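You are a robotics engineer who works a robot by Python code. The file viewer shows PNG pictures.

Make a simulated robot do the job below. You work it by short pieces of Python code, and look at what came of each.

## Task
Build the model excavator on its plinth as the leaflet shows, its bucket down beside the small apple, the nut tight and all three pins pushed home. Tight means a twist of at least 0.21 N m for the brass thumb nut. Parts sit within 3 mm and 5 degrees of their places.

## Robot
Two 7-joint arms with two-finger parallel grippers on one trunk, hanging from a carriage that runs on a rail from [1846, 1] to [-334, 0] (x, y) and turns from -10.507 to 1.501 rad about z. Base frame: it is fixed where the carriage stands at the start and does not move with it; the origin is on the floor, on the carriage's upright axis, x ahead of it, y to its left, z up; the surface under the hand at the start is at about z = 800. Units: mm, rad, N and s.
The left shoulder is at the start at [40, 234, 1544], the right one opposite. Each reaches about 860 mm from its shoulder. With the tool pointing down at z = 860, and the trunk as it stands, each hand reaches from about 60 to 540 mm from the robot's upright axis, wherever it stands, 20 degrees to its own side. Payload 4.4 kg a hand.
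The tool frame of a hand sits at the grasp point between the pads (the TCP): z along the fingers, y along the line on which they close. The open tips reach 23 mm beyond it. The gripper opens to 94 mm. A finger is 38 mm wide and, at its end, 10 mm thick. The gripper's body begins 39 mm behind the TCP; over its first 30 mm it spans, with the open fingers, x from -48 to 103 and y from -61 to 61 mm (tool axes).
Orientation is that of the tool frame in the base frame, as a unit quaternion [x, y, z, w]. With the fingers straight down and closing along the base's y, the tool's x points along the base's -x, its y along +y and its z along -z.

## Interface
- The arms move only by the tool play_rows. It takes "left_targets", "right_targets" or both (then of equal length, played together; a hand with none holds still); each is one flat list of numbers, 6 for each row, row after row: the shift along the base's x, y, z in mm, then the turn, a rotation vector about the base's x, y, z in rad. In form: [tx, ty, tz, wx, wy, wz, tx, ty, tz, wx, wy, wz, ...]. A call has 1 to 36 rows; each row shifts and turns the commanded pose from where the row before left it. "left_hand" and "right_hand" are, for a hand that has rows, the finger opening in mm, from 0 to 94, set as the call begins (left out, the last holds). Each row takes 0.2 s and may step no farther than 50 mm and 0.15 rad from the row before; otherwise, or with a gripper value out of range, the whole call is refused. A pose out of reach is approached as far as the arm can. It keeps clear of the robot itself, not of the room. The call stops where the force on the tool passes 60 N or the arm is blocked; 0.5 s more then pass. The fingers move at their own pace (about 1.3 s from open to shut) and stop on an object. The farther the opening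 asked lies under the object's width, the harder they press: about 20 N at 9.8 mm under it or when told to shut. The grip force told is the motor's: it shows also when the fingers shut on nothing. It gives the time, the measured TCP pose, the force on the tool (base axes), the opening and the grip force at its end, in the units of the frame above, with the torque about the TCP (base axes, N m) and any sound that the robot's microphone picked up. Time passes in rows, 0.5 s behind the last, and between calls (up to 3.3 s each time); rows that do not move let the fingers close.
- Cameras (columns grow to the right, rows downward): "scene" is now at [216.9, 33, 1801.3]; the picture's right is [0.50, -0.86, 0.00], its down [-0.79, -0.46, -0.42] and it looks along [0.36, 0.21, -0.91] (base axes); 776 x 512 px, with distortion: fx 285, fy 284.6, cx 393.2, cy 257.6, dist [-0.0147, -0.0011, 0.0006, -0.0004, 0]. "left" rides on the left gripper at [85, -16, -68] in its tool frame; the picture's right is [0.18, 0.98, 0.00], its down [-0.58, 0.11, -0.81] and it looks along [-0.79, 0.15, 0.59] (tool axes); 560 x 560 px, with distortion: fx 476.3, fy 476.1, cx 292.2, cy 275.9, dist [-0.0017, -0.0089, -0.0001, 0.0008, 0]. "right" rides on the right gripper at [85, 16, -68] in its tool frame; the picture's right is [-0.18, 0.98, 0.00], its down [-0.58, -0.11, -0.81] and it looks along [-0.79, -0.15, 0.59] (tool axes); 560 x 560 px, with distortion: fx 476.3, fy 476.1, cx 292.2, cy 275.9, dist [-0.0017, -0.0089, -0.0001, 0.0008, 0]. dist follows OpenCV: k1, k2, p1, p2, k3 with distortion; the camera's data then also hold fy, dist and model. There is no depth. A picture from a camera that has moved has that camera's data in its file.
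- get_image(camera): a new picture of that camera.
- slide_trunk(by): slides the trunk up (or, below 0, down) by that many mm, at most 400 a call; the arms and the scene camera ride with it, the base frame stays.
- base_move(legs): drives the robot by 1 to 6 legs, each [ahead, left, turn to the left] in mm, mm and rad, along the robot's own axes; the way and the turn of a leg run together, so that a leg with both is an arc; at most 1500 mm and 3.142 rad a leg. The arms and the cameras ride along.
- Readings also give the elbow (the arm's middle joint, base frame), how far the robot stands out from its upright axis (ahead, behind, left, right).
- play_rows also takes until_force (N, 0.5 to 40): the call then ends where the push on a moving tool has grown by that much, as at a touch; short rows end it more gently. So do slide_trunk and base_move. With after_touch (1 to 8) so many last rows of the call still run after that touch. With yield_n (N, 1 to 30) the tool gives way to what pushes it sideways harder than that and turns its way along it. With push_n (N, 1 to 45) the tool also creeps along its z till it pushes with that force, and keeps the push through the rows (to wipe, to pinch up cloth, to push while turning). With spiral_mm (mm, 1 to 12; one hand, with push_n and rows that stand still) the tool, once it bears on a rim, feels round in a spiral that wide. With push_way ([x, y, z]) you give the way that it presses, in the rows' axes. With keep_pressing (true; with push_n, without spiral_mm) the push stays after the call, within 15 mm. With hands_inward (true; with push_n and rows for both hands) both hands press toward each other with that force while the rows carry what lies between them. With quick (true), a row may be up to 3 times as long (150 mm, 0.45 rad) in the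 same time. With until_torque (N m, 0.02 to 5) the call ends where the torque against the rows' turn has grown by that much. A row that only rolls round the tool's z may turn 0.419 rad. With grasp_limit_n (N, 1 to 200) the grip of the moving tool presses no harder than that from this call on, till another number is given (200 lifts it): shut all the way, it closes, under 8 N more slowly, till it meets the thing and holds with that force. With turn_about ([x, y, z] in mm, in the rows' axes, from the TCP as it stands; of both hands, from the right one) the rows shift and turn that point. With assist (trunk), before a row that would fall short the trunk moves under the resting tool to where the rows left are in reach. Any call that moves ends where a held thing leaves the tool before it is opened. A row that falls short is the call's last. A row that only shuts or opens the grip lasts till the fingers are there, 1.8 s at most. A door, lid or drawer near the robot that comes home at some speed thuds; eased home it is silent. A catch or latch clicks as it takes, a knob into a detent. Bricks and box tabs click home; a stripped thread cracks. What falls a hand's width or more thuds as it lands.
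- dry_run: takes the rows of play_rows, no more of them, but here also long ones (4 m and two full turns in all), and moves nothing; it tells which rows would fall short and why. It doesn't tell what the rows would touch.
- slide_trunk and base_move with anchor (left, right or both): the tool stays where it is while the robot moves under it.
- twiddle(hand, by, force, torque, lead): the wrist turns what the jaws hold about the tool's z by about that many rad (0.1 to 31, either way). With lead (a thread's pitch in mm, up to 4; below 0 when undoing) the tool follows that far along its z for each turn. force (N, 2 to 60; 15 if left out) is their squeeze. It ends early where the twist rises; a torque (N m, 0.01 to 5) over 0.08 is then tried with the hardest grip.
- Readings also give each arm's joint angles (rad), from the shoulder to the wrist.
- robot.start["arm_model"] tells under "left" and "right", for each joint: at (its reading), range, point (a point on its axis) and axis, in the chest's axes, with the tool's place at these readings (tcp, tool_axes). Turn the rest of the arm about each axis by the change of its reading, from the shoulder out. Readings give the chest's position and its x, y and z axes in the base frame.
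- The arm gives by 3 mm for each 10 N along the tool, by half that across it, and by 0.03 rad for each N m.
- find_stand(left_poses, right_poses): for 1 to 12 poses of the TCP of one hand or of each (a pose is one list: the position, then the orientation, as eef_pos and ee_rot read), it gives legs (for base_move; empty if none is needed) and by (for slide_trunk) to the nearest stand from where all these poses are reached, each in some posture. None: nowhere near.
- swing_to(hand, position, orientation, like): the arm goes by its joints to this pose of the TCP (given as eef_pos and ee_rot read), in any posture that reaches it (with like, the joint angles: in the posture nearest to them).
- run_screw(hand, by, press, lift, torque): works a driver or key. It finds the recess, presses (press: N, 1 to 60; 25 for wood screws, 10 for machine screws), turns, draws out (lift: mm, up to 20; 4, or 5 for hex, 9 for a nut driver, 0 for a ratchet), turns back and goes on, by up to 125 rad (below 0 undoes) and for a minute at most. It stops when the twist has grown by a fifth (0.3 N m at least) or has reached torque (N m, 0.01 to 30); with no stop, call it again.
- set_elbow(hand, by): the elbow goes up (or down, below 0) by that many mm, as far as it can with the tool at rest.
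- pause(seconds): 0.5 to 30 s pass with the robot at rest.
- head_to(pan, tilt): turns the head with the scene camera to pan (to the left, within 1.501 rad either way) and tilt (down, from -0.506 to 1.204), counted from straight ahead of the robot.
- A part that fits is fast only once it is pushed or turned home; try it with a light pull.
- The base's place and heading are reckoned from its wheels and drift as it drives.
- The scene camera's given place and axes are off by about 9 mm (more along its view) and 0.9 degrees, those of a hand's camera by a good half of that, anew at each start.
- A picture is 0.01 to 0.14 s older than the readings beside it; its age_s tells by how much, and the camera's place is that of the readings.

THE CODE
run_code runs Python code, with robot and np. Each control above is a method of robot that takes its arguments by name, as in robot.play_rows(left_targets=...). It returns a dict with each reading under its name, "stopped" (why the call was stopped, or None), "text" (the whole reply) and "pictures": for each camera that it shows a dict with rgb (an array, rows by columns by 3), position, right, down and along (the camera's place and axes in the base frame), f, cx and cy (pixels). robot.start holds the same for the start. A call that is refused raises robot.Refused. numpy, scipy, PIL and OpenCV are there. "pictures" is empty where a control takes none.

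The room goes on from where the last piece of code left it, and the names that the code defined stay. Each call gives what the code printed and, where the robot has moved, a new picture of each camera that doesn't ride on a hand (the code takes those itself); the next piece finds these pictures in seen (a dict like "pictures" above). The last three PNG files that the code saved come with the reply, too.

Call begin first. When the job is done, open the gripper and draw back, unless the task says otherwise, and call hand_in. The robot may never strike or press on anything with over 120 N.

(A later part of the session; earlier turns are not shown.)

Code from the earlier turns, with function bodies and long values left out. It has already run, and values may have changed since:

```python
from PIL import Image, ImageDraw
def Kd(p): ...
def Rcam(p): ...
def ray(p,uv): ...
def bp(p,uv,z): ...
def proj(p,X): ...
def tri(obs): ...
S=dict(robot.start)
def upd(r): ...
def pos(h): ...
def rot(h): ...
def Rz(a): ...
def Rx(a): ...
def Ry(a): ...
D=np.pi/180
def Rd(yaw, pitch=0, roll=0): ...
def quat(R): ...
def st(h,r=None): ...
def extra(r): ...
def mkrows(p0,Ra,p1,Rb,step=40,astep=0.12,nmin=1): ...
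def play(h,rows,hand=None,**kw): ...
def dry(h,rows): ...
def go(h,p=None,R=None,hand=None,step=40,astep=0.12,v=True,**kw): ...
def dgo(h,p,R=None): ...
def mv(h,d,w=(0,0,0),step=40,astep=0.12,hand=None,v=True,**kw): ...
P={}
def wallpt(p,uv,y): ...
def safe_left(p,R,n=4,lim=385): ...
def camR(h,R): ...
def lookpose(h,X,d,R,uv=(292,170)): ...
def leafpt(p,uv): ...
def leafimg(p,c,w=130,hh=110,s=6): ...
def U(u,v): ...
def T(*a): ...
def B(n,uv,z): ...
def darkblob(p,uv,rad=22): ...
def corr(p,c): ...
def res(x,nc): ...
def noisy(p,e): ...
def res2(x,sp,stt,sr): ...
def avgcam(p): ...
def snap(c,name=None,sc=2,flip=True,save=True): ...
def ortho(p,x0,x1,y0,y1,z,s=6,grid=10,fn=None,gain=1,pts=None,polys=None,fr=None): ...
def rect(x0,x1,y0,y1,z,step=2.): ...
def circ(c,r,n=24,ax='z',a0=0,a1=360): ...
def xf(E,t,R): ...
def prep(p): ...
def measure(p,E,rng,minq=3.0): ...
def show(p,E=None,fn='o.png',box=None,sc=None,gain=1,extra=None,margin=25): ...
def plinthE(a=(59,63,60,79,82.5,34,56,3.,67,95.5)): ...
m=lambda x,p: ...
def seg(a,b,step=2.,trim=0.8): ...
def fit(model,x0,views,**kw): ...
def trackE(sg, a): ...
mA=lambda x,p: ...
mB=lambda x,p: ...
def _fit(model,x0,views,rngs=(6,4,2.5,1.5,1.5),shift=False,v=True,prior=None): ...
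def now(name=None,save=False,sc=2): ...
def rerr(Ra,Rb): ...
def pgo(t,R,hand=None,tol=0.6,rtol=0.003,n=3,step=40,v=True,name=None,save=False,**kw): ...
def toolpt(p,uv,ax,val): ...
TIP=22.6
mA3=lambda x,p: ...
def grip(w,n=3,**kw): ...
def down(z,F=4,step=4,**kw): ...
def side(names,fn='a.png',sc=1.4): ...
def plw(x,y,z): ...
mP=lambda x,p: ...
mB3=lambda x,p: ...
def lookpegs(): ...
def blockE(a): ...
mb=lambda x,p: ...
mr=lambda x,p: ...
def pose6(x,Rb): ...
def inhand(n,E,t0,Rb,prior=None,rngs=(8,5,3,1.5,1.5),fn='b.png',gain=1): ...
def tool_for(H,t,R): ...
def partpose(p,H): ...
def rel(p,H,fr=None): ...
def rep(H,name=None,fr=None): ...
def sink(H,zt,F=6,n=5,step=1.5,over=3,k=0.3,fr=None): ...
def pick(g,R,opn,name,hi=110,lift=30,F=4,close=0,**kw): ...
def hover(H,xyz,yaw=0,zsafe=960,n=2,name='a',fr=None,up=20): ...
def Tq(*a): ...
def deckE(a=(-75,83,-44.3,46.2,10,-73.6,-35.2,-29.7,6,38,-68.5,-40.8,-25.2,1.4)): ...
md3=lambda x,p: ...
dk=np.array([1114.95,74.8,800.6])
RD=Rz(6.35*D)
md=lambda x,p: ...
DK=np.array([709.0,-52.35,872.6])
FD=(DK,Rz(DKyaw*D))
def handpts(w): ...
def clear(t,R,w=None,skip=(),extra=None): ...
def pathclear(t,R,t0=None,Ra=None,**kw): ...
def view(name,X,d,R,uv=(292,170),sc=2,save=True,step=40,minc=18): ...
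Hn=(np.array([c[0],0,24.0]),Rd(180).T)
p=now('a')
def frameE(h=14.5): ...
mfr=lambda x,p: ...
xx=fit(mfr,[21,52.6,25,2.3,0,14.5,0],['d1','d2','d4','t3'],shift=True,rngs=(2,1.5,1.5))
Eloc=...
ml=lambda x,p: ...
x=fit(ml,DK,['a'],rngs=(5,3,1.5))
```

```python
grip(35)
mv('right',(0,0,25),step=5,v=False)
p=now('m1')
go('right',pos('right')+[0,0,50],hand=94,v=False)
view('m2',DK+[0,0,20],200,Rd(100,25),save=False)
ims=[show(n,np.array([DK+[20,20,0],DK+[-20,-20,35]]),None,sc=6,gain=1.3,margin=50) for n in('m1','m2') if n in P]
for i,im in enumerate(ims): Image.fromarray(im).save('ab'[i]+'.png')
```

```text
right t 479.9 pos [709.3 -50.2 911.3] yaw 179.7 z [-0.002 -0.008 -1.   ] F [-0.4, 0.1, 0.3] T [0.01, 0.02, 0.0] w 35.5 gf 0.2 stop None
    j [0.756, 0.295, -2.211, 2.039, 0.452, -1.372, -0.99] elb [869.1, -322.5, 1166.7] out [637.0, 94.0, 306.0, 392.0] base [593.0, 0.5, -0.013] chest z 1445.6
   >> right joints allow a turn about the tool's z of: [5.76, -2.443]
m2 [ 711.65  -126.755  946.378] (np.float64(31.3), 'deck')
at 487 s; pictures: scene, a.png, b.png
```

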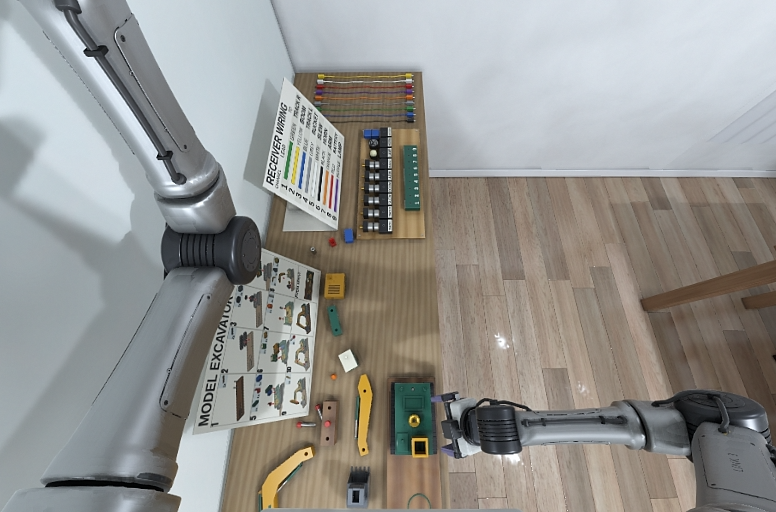

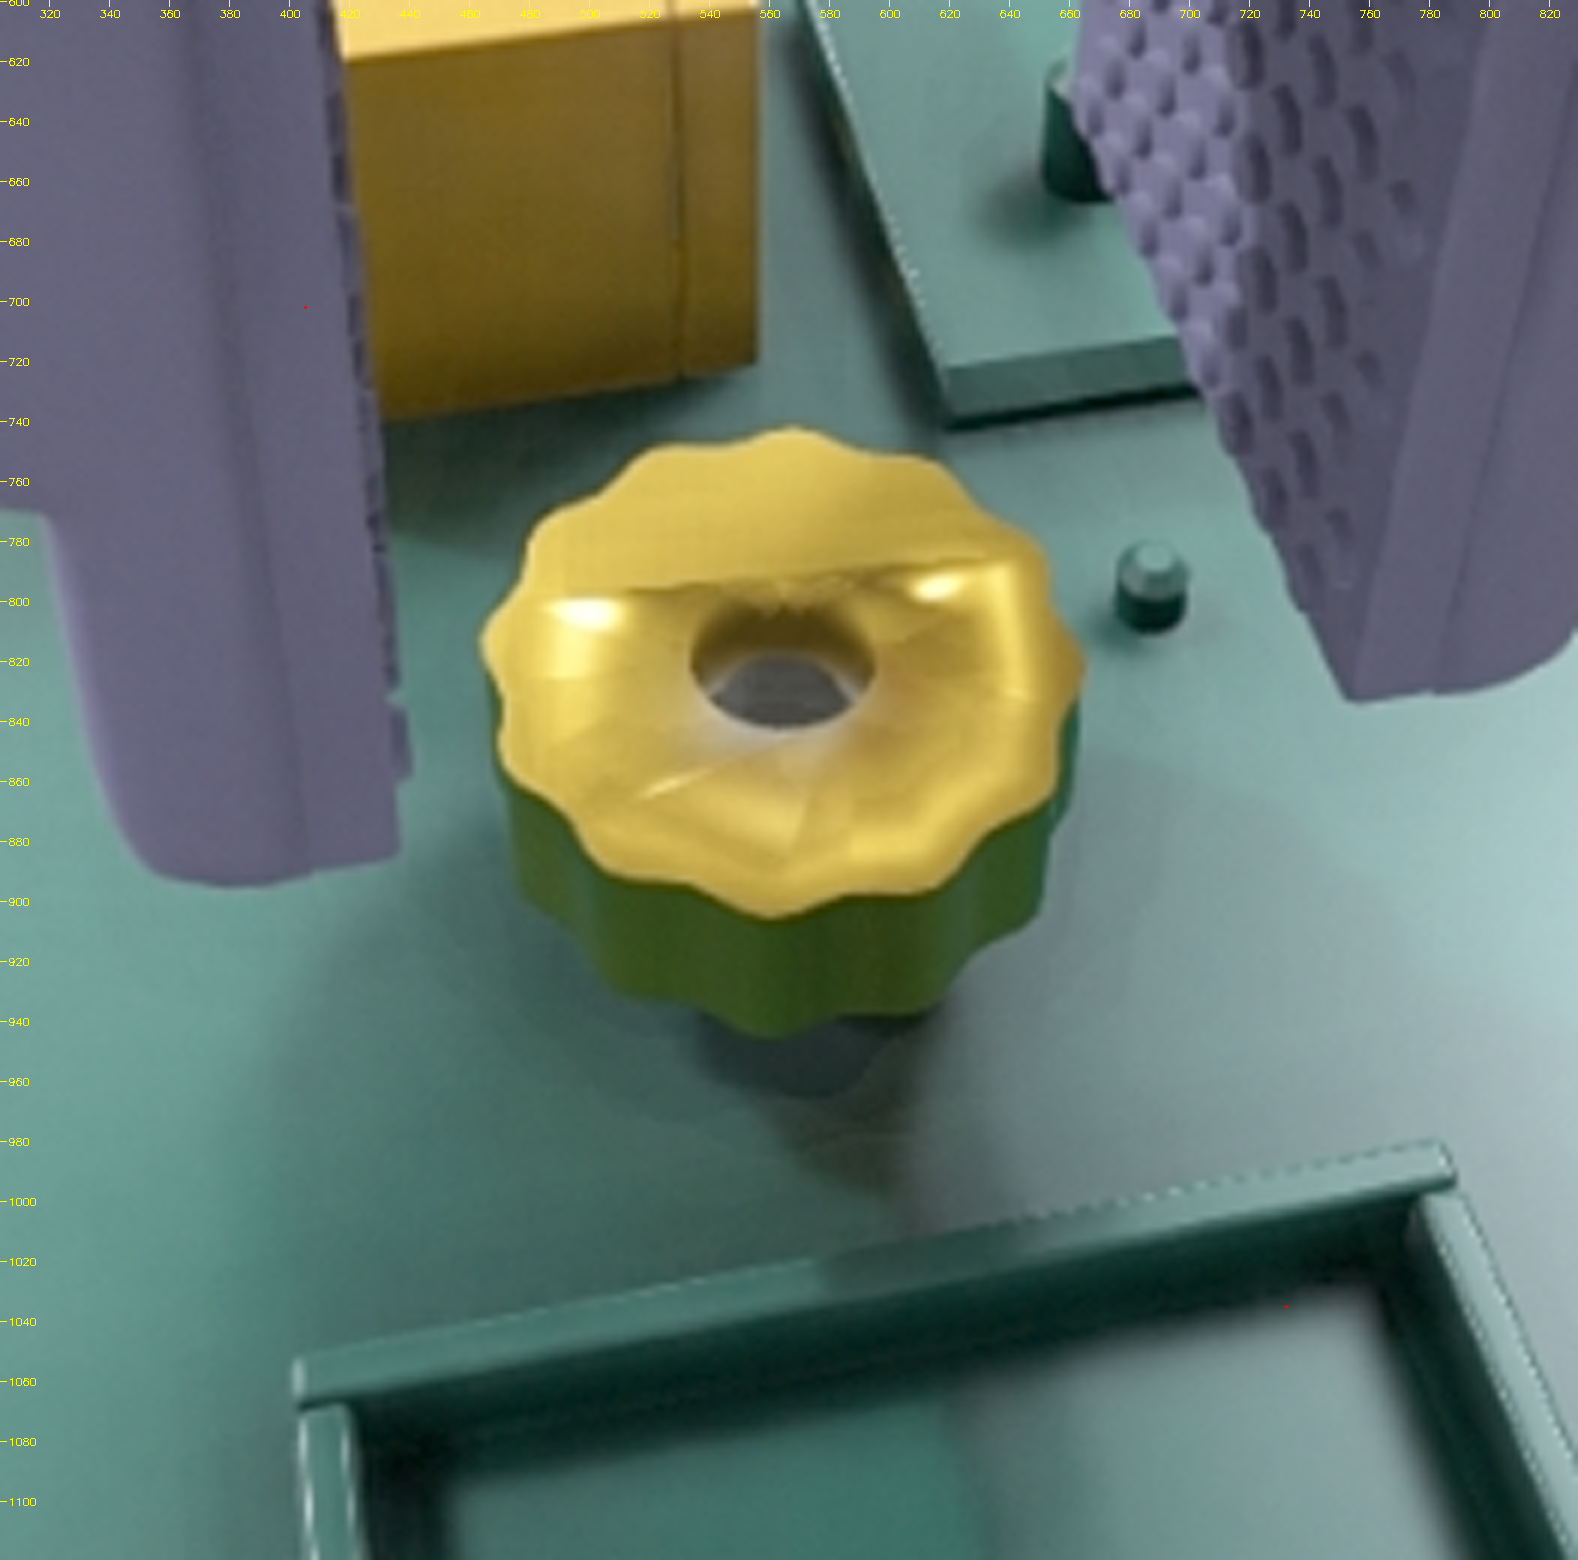

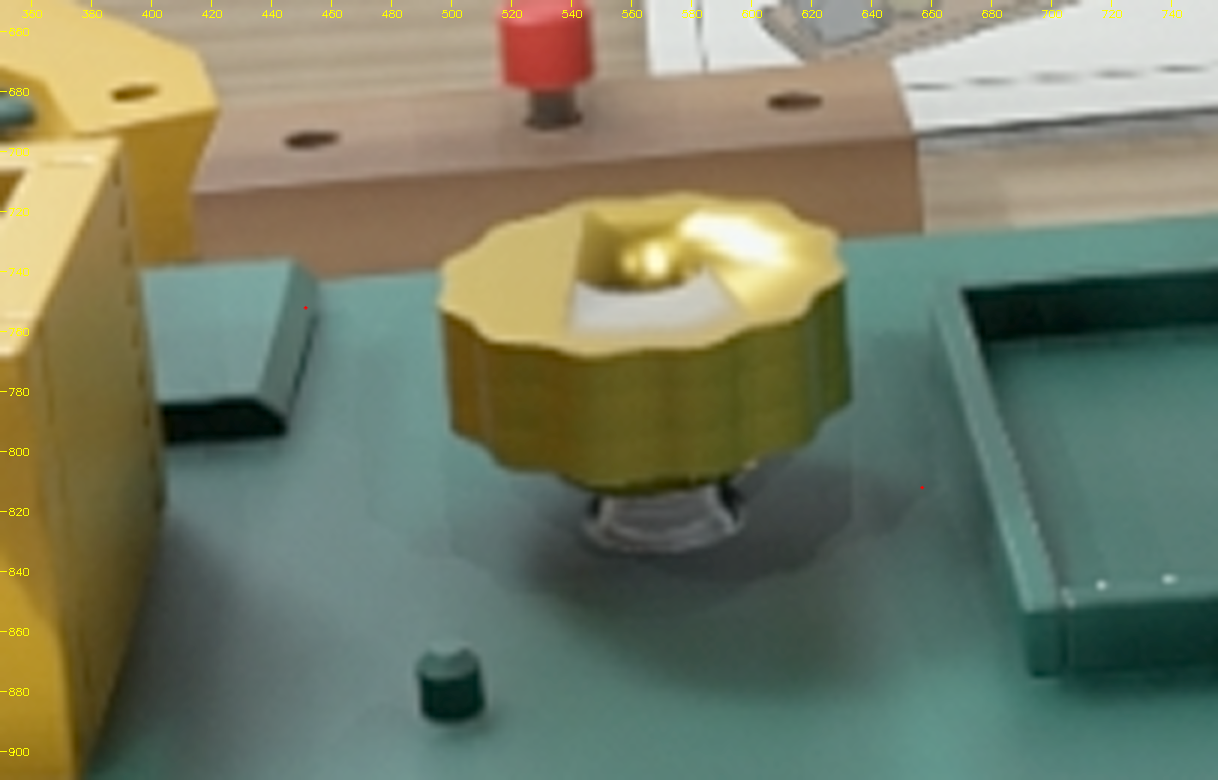

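```python
def nutE(z,ph,r0=13.55,a=0.55,a0=0,a1=360):
    th=np.radians(np.arange(a0,a1,3.)); f=lambda th:(r0+a*np.cos(12*(th-ph*D)))[:,None]*np.c_[np.cos(th),np.sin(th)]
    X=f(th); Tn=f(th+1e-3)-X; Tn/=np.linalg.norm(Tn,axis=1)[:,None]
    return np.c_[X,np.full(len(th),z),Tn,np.zeros(len(th))]
Eloc2=np.vstack([rect(-75,84,-44.7,46.8,10,3),rect(-73.9,-35,-30.3,6.3,38.2),rect(21.1,52.7,-25.4,25.4,14.9)])
def locate(n,E=None,rngs=(4,2.5,1.5),v=False):
    E=Eloc2 if E is None else E
    x=fit(lambda x,p: xf(E,x,FD[1]),DK,[n],rngs=rngs,v=v,prior=[1,1,1]); return x
def nutfit(n,z0,ph0=None):
    o=locate(n); best=None
    for ph in ([ph0] if ph0 is not None else np.arange(0,30,5.)):
        mm=lambda x,p: xf(nutE(x[0],x[1]),o+[x[2],x[3],0],FD[1])
        x=fit(mm,[z0,ph,0,0],[n],rngs=(5,3,1.5,1.5),v=False,prior=[.01,.01,8,8])
        E=mm(x,0); M=measure(P[n],E,1.5); r=abs(((proj(P[n],E[:,:3])-M[0])*M[1]).sum(1)); sc=np.sum((r<0.5)&M[2])
        if best is None or sc>best[0]: best=(sc,x,E)
    print(n,'nut top above deck %.2f phase %.1f'%(best[1][0]-10,best[1][1]%30),best[1][2:],best[0],'cam shift',o-DK); return best
nutfit('m1',27); nutfit('m2',27)
R=Rd(180); g=DK+[0,0,10+10.5+TIP]
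go('right',g+[0,0,60],Rd(140),hand=34,v=False)
go('right',g+[0,0,40],R,v=False)
down(g[2]+12)
p=pgo(g+[0,0,9],R,n=2,rtol=0.005,name='a'); o=locate('a',Eloc); e=o+[0,0,10+10.5+TIP]-p['tp']; print(e)
```

```text
m1 nut top above deck 18.34 phase 15.5 [-0.054  0.13 ] 95 cam shift [-0.018 -0.47  -0.046]
m2 nut top above deck 18.04 phase 15.3 [-0.131  0.001] 108 cam shift [ 0.384 -0.958 -0.016]
  err [ 0.63 -1.55  0.31] [ 1.7 -0.3 -1.6] mrad
  err [0.18 2.25 0.11] [ 2.1 -0.5 -1.2] mrad
  err [ 0.71 -0.65 -0.44] [ 2.3  1.9 -3.3] mrad
[ 0.444 -0.897 -9.612]
at 496 s; pictures: scene
```

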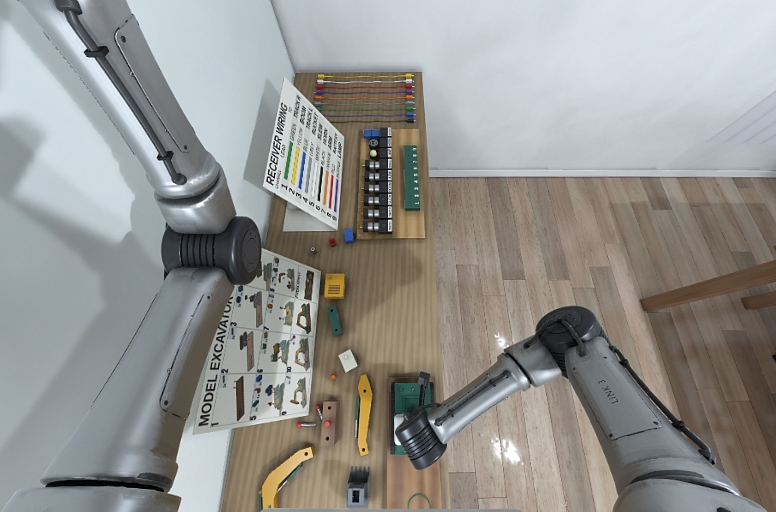

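```python
r=mv('right',e,step=2,until_force=4,v=False)
p=now('a'); o=locate('a',Eloc); print('tool rel deck',FD[1].T@(p['tp']-o))
grip(0); p=now(); print(S['right_force'],S['right_torque'])
r=play('right',[[0]*6]*2+[[0,0,0,0,0,-0.2]]*16,push_n=3,until_torque=0.15); st('right',r)
p=now('a'); o=locate('a'); print('tool rel deck',FD[1].T@(p['tp']-o),S['right_force'],S['right_torque'])
show('a',None,'a.png',box=(0,330,1120,1120));
```

```text
tool rel deck [-0.359  0.4   42.579]
right t 498.9 pos [707.7 -51.6 915.1] yaw -179.9 z [ 0.    -0.002 -1.   ] F [0.2, -0.5, 0.4] T [0.03, 0.02, -0.01] w 26.4 gf 19.8 stop None
    j [0.75, 0.305, -2.197, 2.051, 0.445, -1.382, -1.007] elb [864.6, -323.6, 1167.6] out [637.0, 94.0, 306.0, 396.0] base [593.0, 0.5, -0.013] chest z 1447.0
   >> right joints allow a turn about the tool's z of: [5.76, -2.443]
[0.7, -1.2, 0.0] [-0.01, 0.0, -0.01]
right t 503.4 pos [707.6 -51.6 914.5] yaw -3.6 z [-0.004  0.    -1.   ] F [-2.8, 1.3, 4.2] T [-0.01, 0.0, 0.04] w 26.4 gf 20.2 stop None
    j [-0.171, 0.4, -1.143, 2.049, 0.007, -1.618, 1.23] elb [579.1, -352.1, 1095.0] out [637.0, 94.0, 307.0, 426.0] base [593.0, 0.4, -0.013] chest z 1447.1
   >> right joints allow a turn about the tool's z of: [2.269, -5.585]
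tool rel deck [-0.066 -0.041 41.945] [-2.5, 1.1, 4.1] [-0.04, 0.0, 0.04]
at 504 s; pictures: scene, a.png
```

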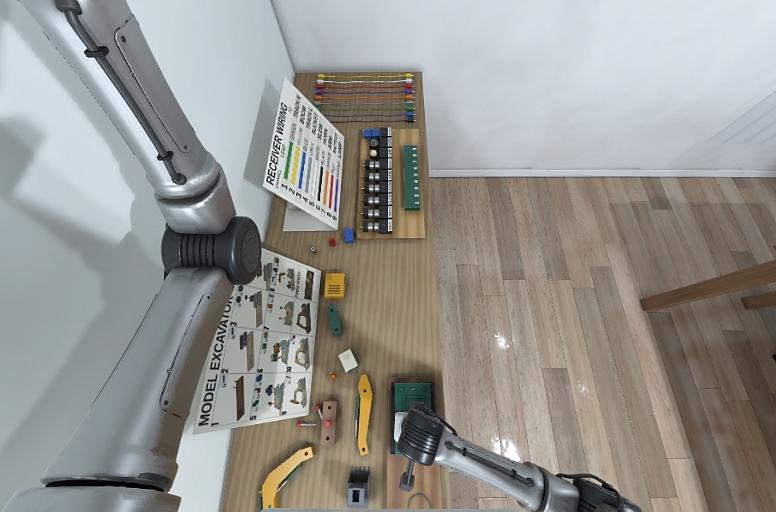

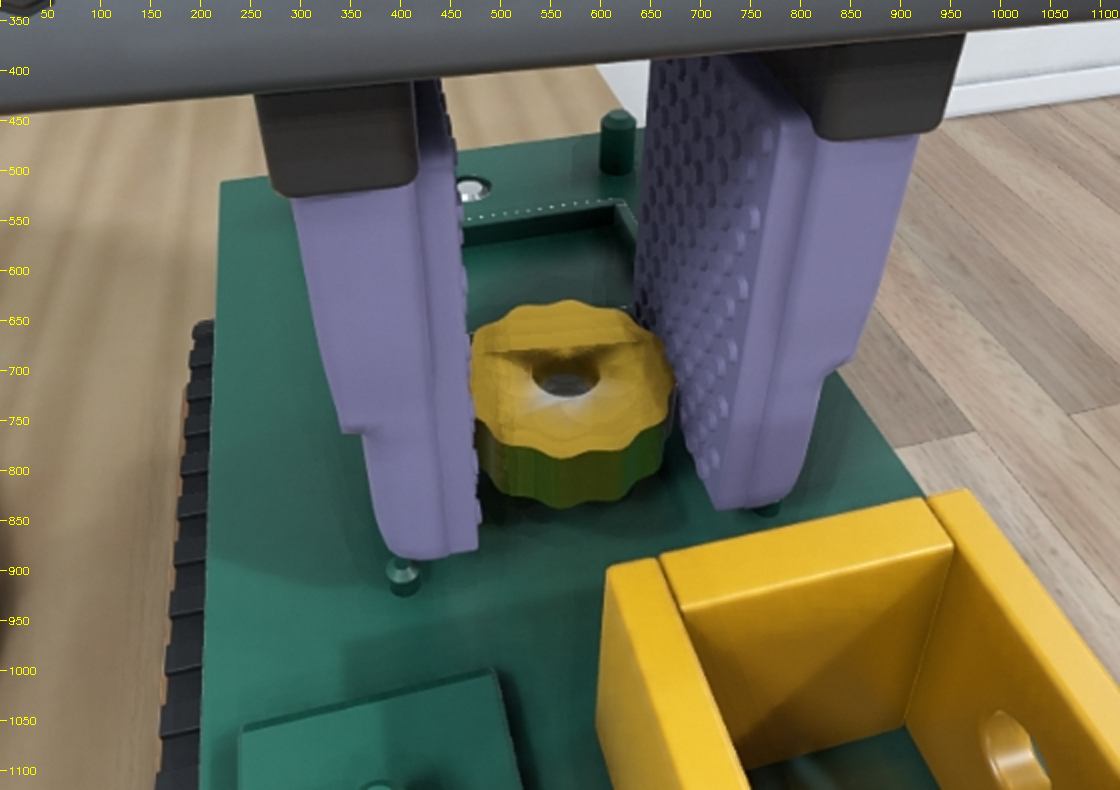

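```python
def yawnow():
    R=rot('right'); return (np.degrees(np.arctan2(R[1,1],R[0,1]))-90+90)%360-90
def stroke(tipz,amt=3.14,tq=0.1):
    play('right',[[0]*6]*3,hand=32)
    a=(180-yawnow())*D; n=int(np.ceil(abs(a)/0.25))
    r=play('right',[[0,0,0,0,0,a/n]]*n,until_force=5)
    if r['stopped']: st('right',r); return 'bump'
    p=now('a'); o=locate('a',Eloc); e=o+[0,0,10+tipz+TIP]-p['tp']; w=rerr(p['tR'],Rd(180)); w[2]=0
    if abs(e).max()>2.5: print('big',e); return 'big'
    play('right',[list(e*[.8,.8,1])+list(w*0.6)])
    play('right',[[0]*6]*3,hand=0)
    n=int(np.ceil(amt/0.16))
    r=play('right',[[0,0,0,0,0,-amt/n]]*n,push_n=1.5,until_torque=tq)
    p=now('a'); o=locate('a')
    print('e',e.round(2),'-> tool',(FD[1].T@(p['tp']-o)).round(2),'yaw %.0f'%yawnow(),S['right_force'],S['right_torque'],S['right_grip_width'],r['stopped']); extra({'text':'\n'.join(l for l in r['text'].split('\n') if 'joints allow' not in l)})
    return r['stopped']
for tz in (9.5,9,8.5,8):
    s_=stroke(tz)
    if s_: break
b=nutfit('a',25,15+yawnow()); show('a',b[2],'a.png',box=(0,330,1120,1120));
```

```text
e [-0.18  0.21  1.34] -> tool [-0.29 -0.09 41.81] yaw 0 [-2.4, 0.8, -0.2] [0.02, 0.05, -0.01] 26.3 None
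e [-0.12  0.27 -0.11] -> tool [ 0.41 -0.12 40.99] yaw 0 [2.0, 0.2, 3.5] [0.09, -0.02, -0.01] 26.5 None
e [ 1.1  -0.04  0.59] -> tool [-0.49 -0.13 39.86] yaw 0 [-2.7, -0.7, 0.7] [-0.06, 0.05, -0.01] 26.1 None
e [-0.05  0.38  0.32] -> tool [-0.52 -0.21 39.74] yaw 0 [-2.9, -0.6, 0.0] [-0.02, -0.01, -0.03] 26.6 None
a nut top above deck 14.86 phase 13.6 [-0.026 -0.166] 72 cam shift [0.351 0.057 0.479]
at 550 s; pictures: scene, a.png
```

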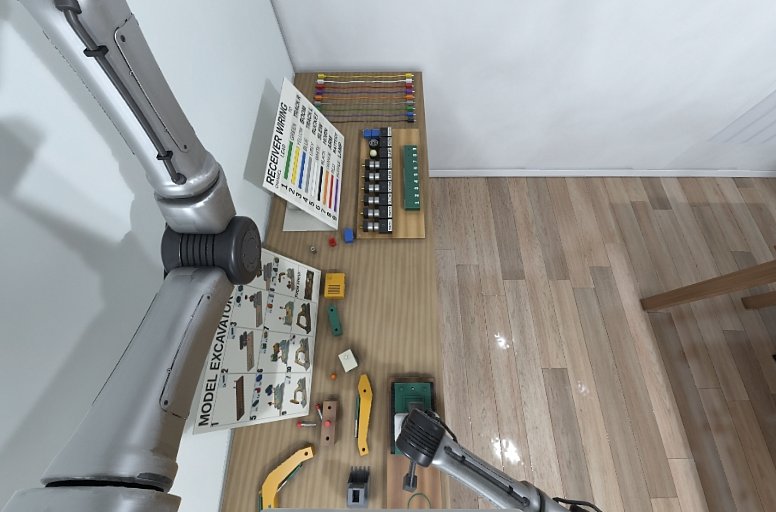

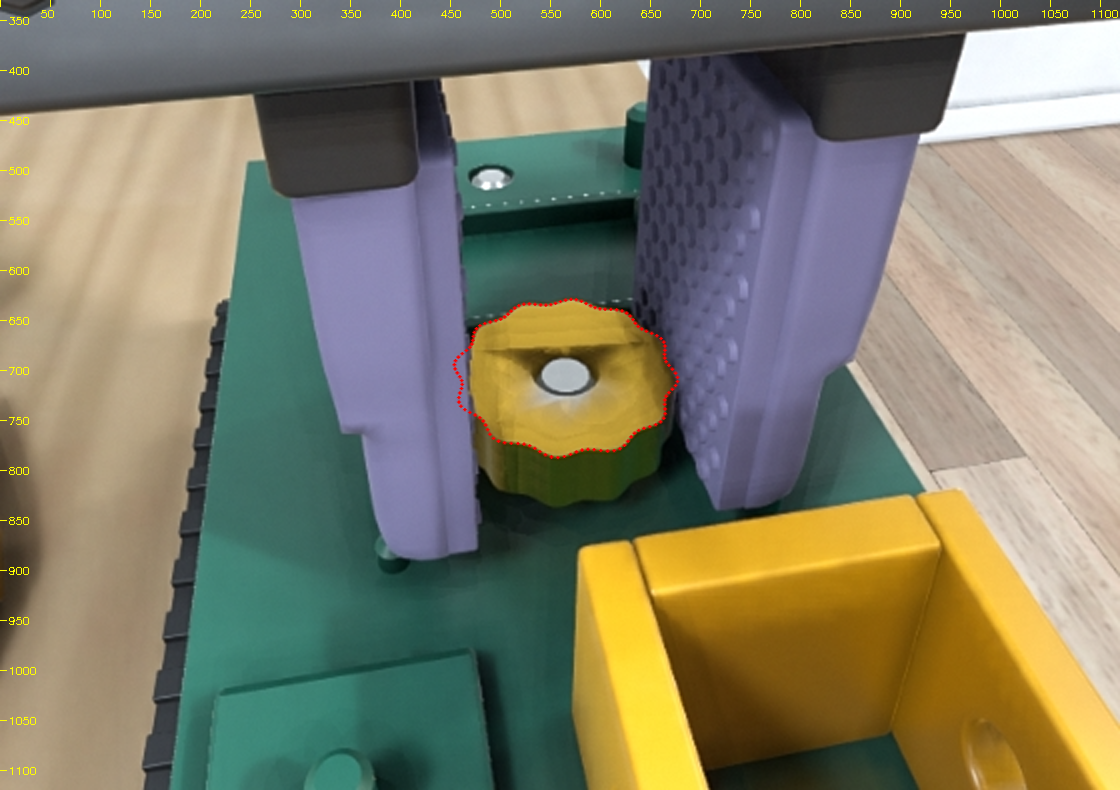

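```python
def stroke(tipz,amt=3.14,tq=0.1,da=0.06):
    play('right',[[0]*6]*3,hand=32)
    a=(180-yawnow())*D; n=int(np.ceil(abs(a)/0.25))
    r=play('right',[[0,0,0,0,0,a/n]]*n,until_force=5)
    if r['stopped']: st('right',r); return 'bump'
    p=now('a'); o=locate('a',Eloc); e=o+[0,0,10+tipz+TIP]-p['tp']; w=rerr(p['tR'],Rd(180)); w[2]=0
    if abs(e).max()>2.5: print('big',e); return 'big'
    play('right',[list(e*[.8,.8,1])+list(w*0.6)])
    play('right',[[0]*6]*3,hand=0)
    n=int(np.ceil(amt/da))
    r=play('right',[[0,0,0,0,0,-amt/n]]*n,push_n=1.5,until_torque=tq); st('right',r)
    p=now('a'); o=locate('a')
    print('e',e.round(2),'-> tool',(FD[1].T@(p['tp']-o)).round(2),'yaw %.0f'%yawnow(),S['right_force'],S['right_torque'],S['right_grip_width'])
    return r['stopped']
for tz in (7.7,7.5,7.5,7.5):
    s_=stroke(tz)
    if s_: break
b=nutfit('a',24,15+yawnow()); show('a',b[2],'a.png',box=(0,330,1120,1120));
```

```text
right t 568.1 pos [708.9 -52.1 911.9] yaw 0.5 z [-0.002 -0.    -1.   ] F [-2.2, 0.5, -0.2] T [-0.02, 0.02, 0.03] w 26.4 gf 20.1 stop None
    j [-0.323, 0.319, -0.967, 2.04, -0.093, -1.6, 0.979] elb [530.7, -325.8, 1095.8] out [637.0, 133.0, 306.0, 401.0] base [593.0, 0.5, -0.013] chest z 1446.4
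   >> right joints allow a turn about the tool's z of: [1.745, -5.411]
e [-0.02 -0.38  0.84] -> tool [-0.24 -0.16 39.65] yaw 0 [-1.9, 0.8, 0.0] [-0.03, 0.04, 0.01] 26.4
right t 586.6 pos [708.5 -52.2 911.7] yaw 0.6 z [-0.008 -0.    -1.   ] F [-4.6, 0.2, 3.5] T [0.01, 0.13, 0.04] w 26.3 gf 19.4 stop None
    j [-0.347, 0.3, -0.935, 2.04, -0.101, -1.602, 0.942] elb [523.1, -318.5, 1095.4] out [637.0, 142.0, 306.0, 395.0] base [593.0, 0.5, -0.013] chest z 1446.4
   >> right joints allow a turn about the tool's z of: [1.571, -5.411]
e [-0.81 -0.29  0.32] -> tool [-0.5   0.05 38.89] yaw 0 [-5.0, 0.6, 2.5] [0.04, 0.09, 0.03] 26.3
right t 607.5 pos [709.7 -53.2 911.5] yaw 0.7 z [-0.     0.002 -1.   ] F [-2.4, 1.4, 3.2] T [-0.01, 0.07, 0.11] w 26.6 gf 20.1 stop None
    j [-0.372, 0.288, -0.909, 2.044, -0.124, -1.592, 0.911] elb [517.6, -314.4, 1098.1] out [637.0, 151.0, 307.0, 390.0] base [593.0, 0.5, -0.013] chest z 1446.3
   >> right joints allow a turn about the tool's z of: [1.571, -5.411]
e [-0.92 -0.33  1.27] -> tool [-0.02  0.05 39.67] yaw 1 [-3.1, 1.8, 2.4] [0.04, 0.07, 0.08] 26.6
right t 616.3 pos [710.  -52.6 913.8] yaw 178.6 z [-0.004  0.002 -1.   ] F [-0.2, -0.4, -0.2] T [0.0, -0.01, -0.1] w 26.3 gf 19.8 stop stopped in row 2 (right hand): the torque grew by the amount asked; the commanded pose is now the measured one
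    j [0.476, 0.438, -1.88, 2.047, 0.333, -1.494, -1.288] elb [784.3, -366.4, 1127.5] out [637.0, 94.0, 306.0, 436.0] base [593.0, 0.5, -0.013] chest z 1446.3
   >> right joints allow a turn about the tool's z of: [4.538, -2.443]
   >> stopped in row 2 (right hand): the torque grew by the amount asked; the commanded pose is now the measured one
e [-1.08 -0.04  1.76] -> tool [ 0.01  0.42 40.9 ] yaw 179 [-0.2, 0.0, 0.4] [0.03, -0.01, -0.03] 26.3
a nut top above deck 13.04 phase 15.2 [0.095 0.308] 63 cam shift [-0.053 -1.178  0.139]
at 617 s; pictures: scene, a.png
```

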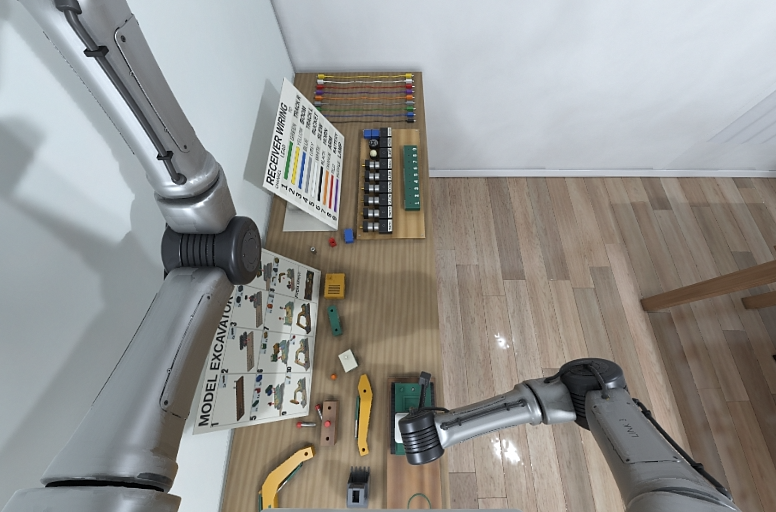

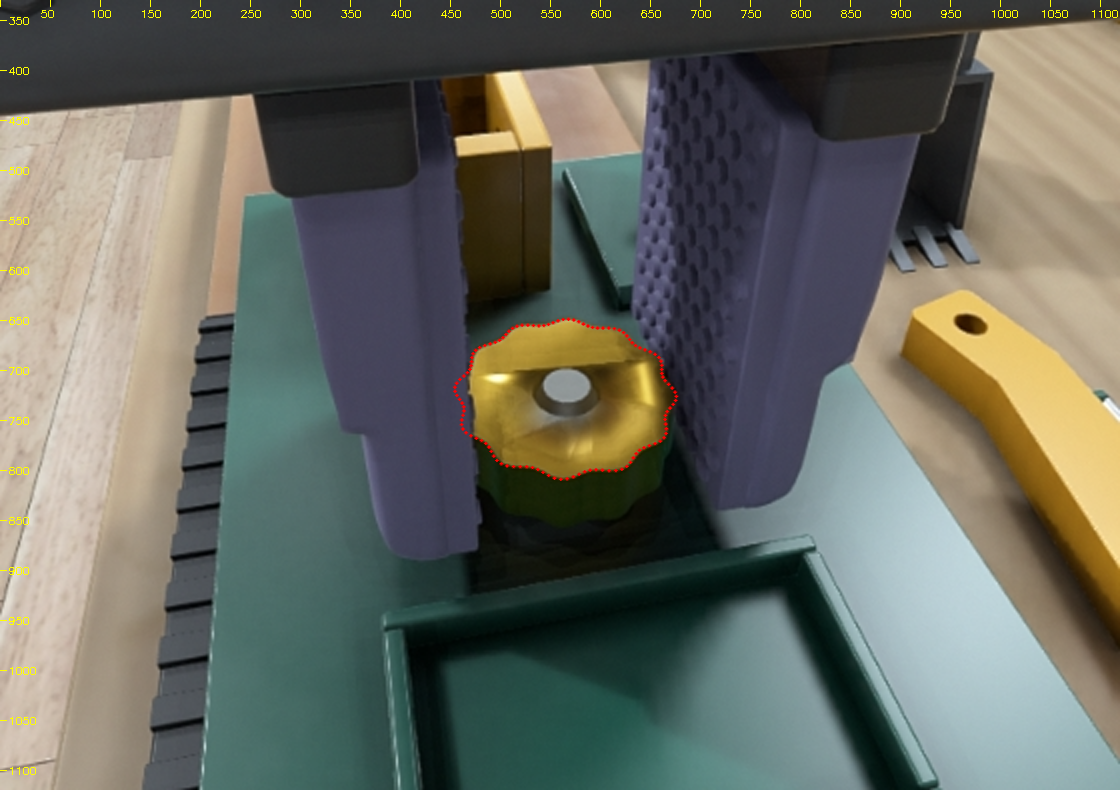

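```python
play('right',[[0]*6]*3,hand=32)
mv('right',(0,-0.3,-1.4),v=False)
p=now('a'); o=locate('a',Eloc); print('tool',FD[1].T@(p['tp']-o)); T0=np.mean([upd(robot.pause(seconds=1))['right_torque'] for i in range(4)],0); print('zero',T0)
grip(0)
for k in range(14):
    r=play('right',[[0,0,0,0,0,-0.02]]+[[0]*6]*2)
    tq=np.mean([r['right_torque'][2],upd(robot.pause(seconds=0.5))['right_torque'][2]])
    print(k,'yaw %.1f'%yawnow(),'Tz %.3f'%tq,S['right_force'],S['right_grip_width']); extra({'text':'\n'.join(l for l in r['text'].split('\n') if 'joints allow' not in l)})
    if tq>0.27: break
p=now('a'); b=nutfit('a',23,15+yawnow()); show('a',b[2],'a.png',box=(0,330,1120,1120));
```

```text
tool [-0.028  0.486 39.86 ]
zero [-0.01  -0.003 -0.002]
right t 623.9 pos [709.7 -52.5 912.5] yaw 178.7 z [-0.004  0.002 -1.   ] F [-0.3, -0.5, 0.7] T [-0.04, 0.04, 0.02] w 26.5 gf 19.5 stop None
    j [0.475, 0.436, -1.88, 2.044, 0.332, -1.491, -1.29] elb [784.3, -366.4, 1127.5] out [637.0, 94.0, 306.0, 436.0] base [593.0, 0.5, -0.013] chest z 1446.3
   >> right joints allow a turn about the tool's z of: [4.538, -2.443]
0 yaw 177.7 Tz 0.065 [1.0, 0.3, 0.0] 26.5
1 yaw 176.4 Tz 0.065 [-0.7, -0.4, 0.7] 26.5
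2 yaw 175.6 Tz 0.075 [-0.1, 0.5, -0.6] 26.5
3 yaw 174.0 Tz 0.080 [0.0, 0.5, -0.3] 26.5
4 yaw 173.1 Tz 0.045 [0.2, 3.5, 0.5] 26.5
5 yaw 171.9 Tz 0.065 [1.2, 2.6, -0.7] 26.5
6 yaw 170.8 Tz 0.095 [-2.3, 2.1, -0.7] 26.5
7 yaw 169.9 Tz 0.070 [-1.6, 2.5, 0.4] 26.5
8 yaw 168.4 Tz 0.085 [-0.2, 2.4, -0.6] 26.5
9 yaw 167.4 Tz 0.080 [0.2, 2.6, 0.0] 26.5
10 yaw 166.1 Tz 0.110 [0.1, -0.6, 0.3] 26.5
11 yaw 164.9 Tz 0.110 [0.2, 2.9, -0.7] 26.5
12 yaw 163.9 Tz 0.050 [-0.2, 1.9, 0.2] 26.5
13 yaw 162.6 Tz 0.080 [0.0, 2.8, 0.3] 26.5
a nut top above deck 13.01 phase 29.1 [0.137 0.209] 63 cam shift [ 0.282 -0.486  0.008]
at 641 s; pictures: scene, a.png
```

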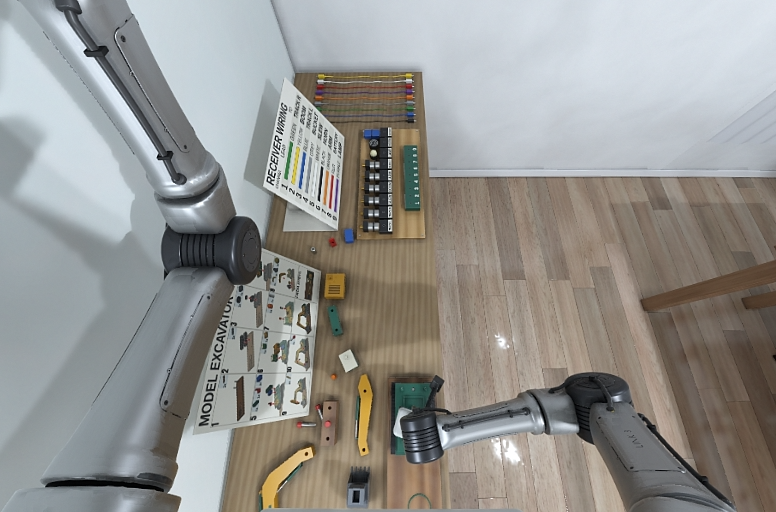

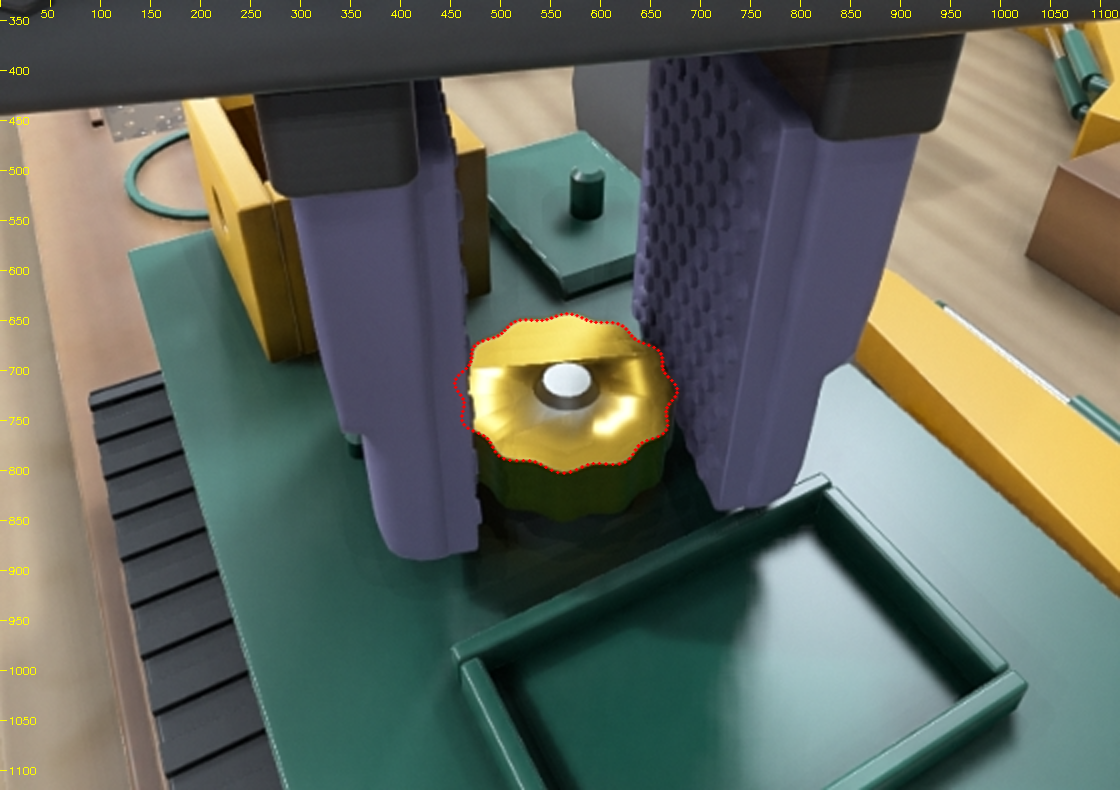

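```python
def tighten(n,da,lim):
    for k in range(n):
        r=play('right',[[0,0,0,0,0,-da/2]]*2+[[0]*6]*2)
        tq=np.mean([r['right_torque'][2]]+[upd(robot.pause(seconds=0.5))['right_torque'][2] for i in range(2)])
        print(k,'yaw %.1f'%yawnow(),'Tz %.3f'%tq,S['right_force'],S['right_grip_width']); extra({'text':'\n'.join(l for l in r['text'].split('\n') if 'joints allow' not in l)})
        if tq>lim or r['stopped']: break
tighten(14,0.08,0.27)
p=now('a'); b=nutfit('a',23,15+yawnow()); show('a',b[2],'a.png',box=(0,330,1120,1120)); print((15+yawnow())%30)
```

```text
0 yaw 157.9 Tz 0.103 [-0.1, 2.8, 2.8] 26.5
1 yaw 153.6 Tz 0.063 [-0.2, 3.0, 2.8] 26.5
2 yaw 148.9 Tz 0.063 [0.1, 0.7, -0.6] 26.5
3 yaw 144.5 Tz 0.087 [0.2, 2.0, 0.2] 26.5
4 yaw 139.8 Tz 0.073 [-1.2, 0.4, 0.6] 26.5
5 yaw 135.1 Tz 0.080 [-0.2, 0.2, -0.4] 26.5
6 yaw 130.6 Tz 0.080 [0.5, -0.4, 0.5] 26.5
7 yaw 126.0 Tz 0.067 [0.5, 2.0, -0.1] 26.5
8 yaw 121.4 Tz 0.120 [0.2, 0.4, 0.6] 26.5
9 yaw 116.9 Tz 0.073 [0.3, 3.3, -0.8] 26.5
10 yaw 112.3 Tz 0.083 [0.2, 2.0, 0.1] 26.5
11 yaw 107.7 Tz 0.107 [-0.6, 2.7, -0.1] 26.5
12 yaw 103.3 Tz 0.100 [0.5, 0.0, -0.2] 26.5
13 yaw 98.7 Tz 0.090 [0.4, 0.8, 0.6] 26.5
a nut top above deck 13.11 phase 26.9 [0.195 0.03 ] 58 cam shift [-0.001 -0.621  0.443]
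23.672375317384763
at 668 s; pictures: scene, a.png
```

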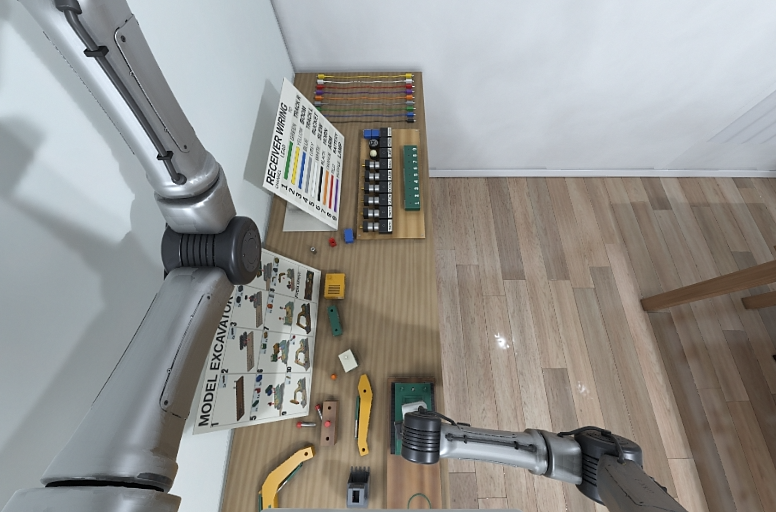

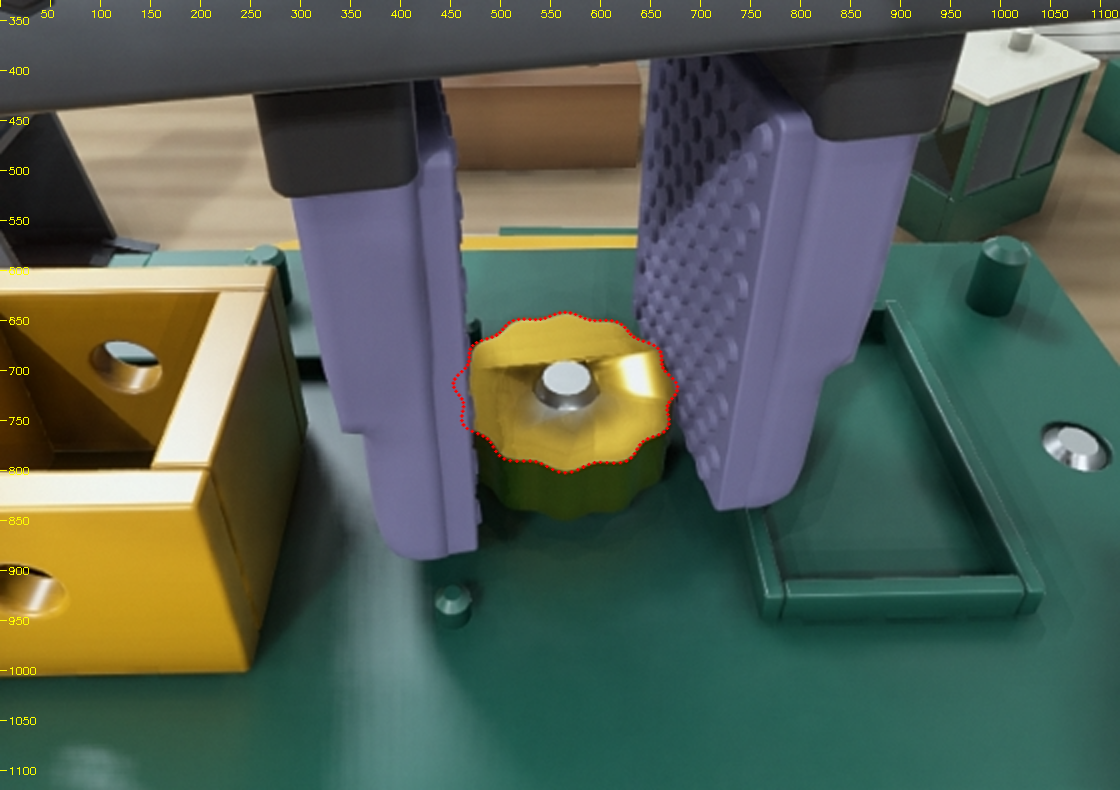

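```python
r=play('right',[[0,0,0,0,0,-0.045]]*36,until_torque=0.15); st('right',r)
print(np.mean([upd(robot.pause(seconds=0.5))['right_torque'][2] for i in range(4)]))
p=now('a'); b=nutfit('a',23,15+yawnow()); show('a',b[2],'a.png',box=(0,330,1120,1120)); print((15+yawnow())%30)
```

```text
right t 669.2 pos [709.9 -52.4 912.3] yaw 96.3 z [ 0.001  0.01  -1.   ] F [-0.5, -0.4, 0.5] T [-0.03, -0.05, -0.09] w 26.5 gf 20.1 stop stopped in row 3 (right hand): the torque grew by the amount asked; the commanded pose is now the measured one
    j [0.07, 0.469, -1.422, 2.046, 0.136, -1.58, -0.251] elb [658.6, -374.2, 1099.6] out [637.0, 94.0, 306.0, 442.0] base [593.0, 0.5, -0.013] chest z 1445.5
   >> right joints allow a turn about the tool's z of: [3.142, -3.84]
   >> stopped in row 3 (right hand): the torque grew by the amount asked; the commanded pose is now the measured one
-0.0375
a nut top above deck 13.12 phase 22.6 [0.197 0.026] 56 cam shift [ 0.148 -0.809  0.304]
21.48471932732207
at 672 s; pictures: scene, a.png
```

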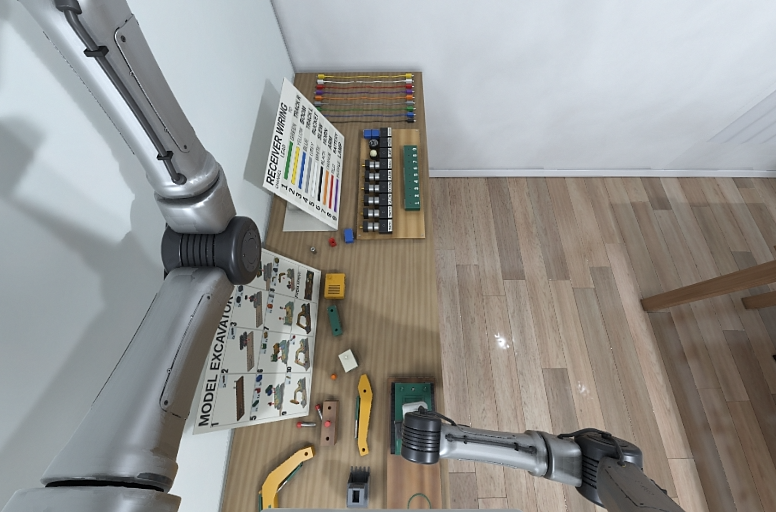

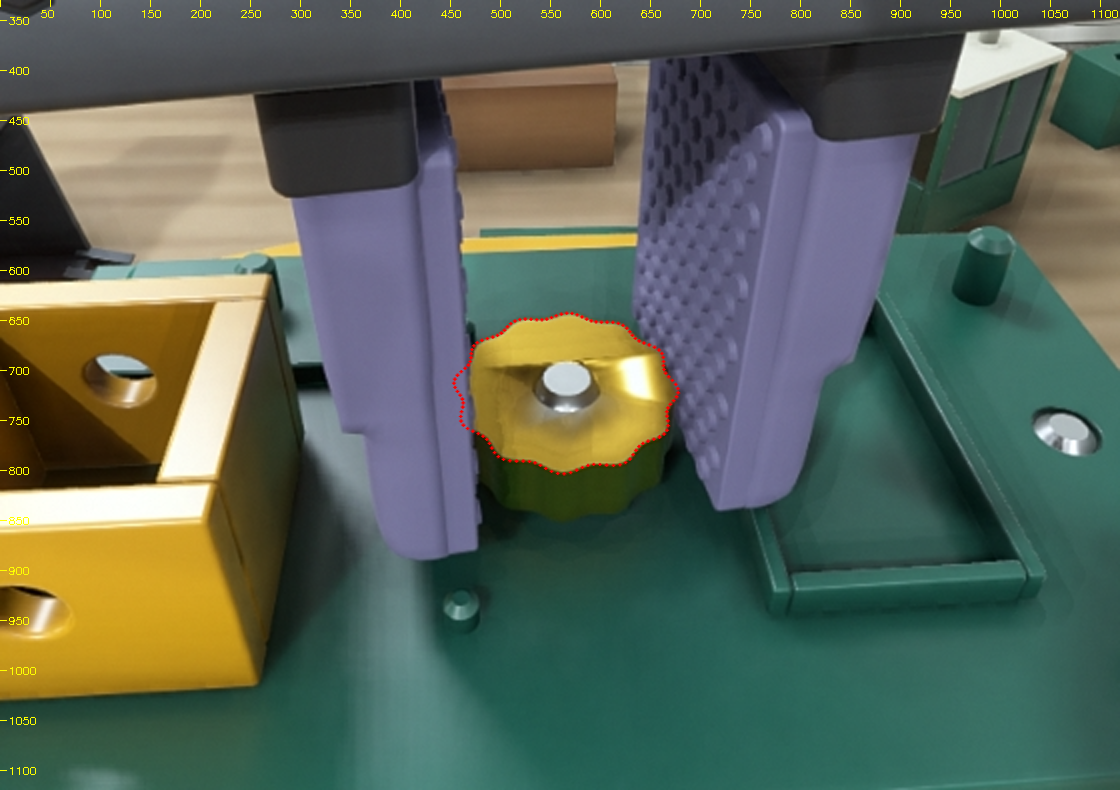

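```python
play('right',[[0]*6]*3,hand=32)
mv('right',(0,0,0),(-0.007,0,0),v=False)
p=now('a'); o=locate('a'); print('tool',FD[1].T@(p['tp']-o))
grip(0); print(np.mean([upd(robot.pause(seconds=0.5))['right_torque'][2] for i in range(4)]))
r=play('right',[[0,0,0,0,0,-0.015]]*36,until_torque=0.30); st('right',r)
print([upd(robot.pause(seconds=0.5))['right_torque'][2] for i in range(4)])
p=now('a'); b=nutfit('a',23,15+yawnow()); show('a',b[2],'a.png',box=(0,330,1120,1120)); print((15+yawnow())%30)
```

```text
tool [ 0.381  0.892 39.278]
right t 675.1 pos [708.3 -51.9 912.1] yaw 96.5 z [ 0.001  0.001 -1.   ] F [0.0, 0.8, -0.8] T [0.02, -0.04, 0.0] w 26.3 gf 20.2 stop None
    j [0.072, 0.466, -1.424, 2.042, 0.134, -1.59, -0.253] elb [658.4, -374.2, 1097.7] out [637.0, 94.0, 306.0, 440.0] base [593.0, 0.5, -0.013] chest z 1445.5
   >> right joints allow a turn about the tool's z of: [3.142, -3.84]
-0.0025000000000000005
right t 689.9 pos [709.3 -52.5 911.7] yaw 66.2 z [-0.003  0.001 -1.   ] F [-2.0, -0.6, 0.1] T [-0.05, 0.01, 0.23] w 26.5 gf 20.6 stop None
    j [-0.079, 0.433, -1.25, 2.042, 0.058, -1.606, 0.117] elb [612.8, -364.5, 1091.2] out [637.0, 94.0, 306.0, 435.0] base [593.0, 0.5, -0.013] chest z 1445.5
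   >> right joints allow a turn about the tool's z of: [2.618, -4.363]
[0.12, 0.1, 0.13, 0.06]
a nut top above deck 13.21 phase 25.4 [ 0.195 -0.109] 51 cam shift [-0.655 -0.479  0.583]
20.917967435002936
at 692 s; pictures: scene, a.png
```

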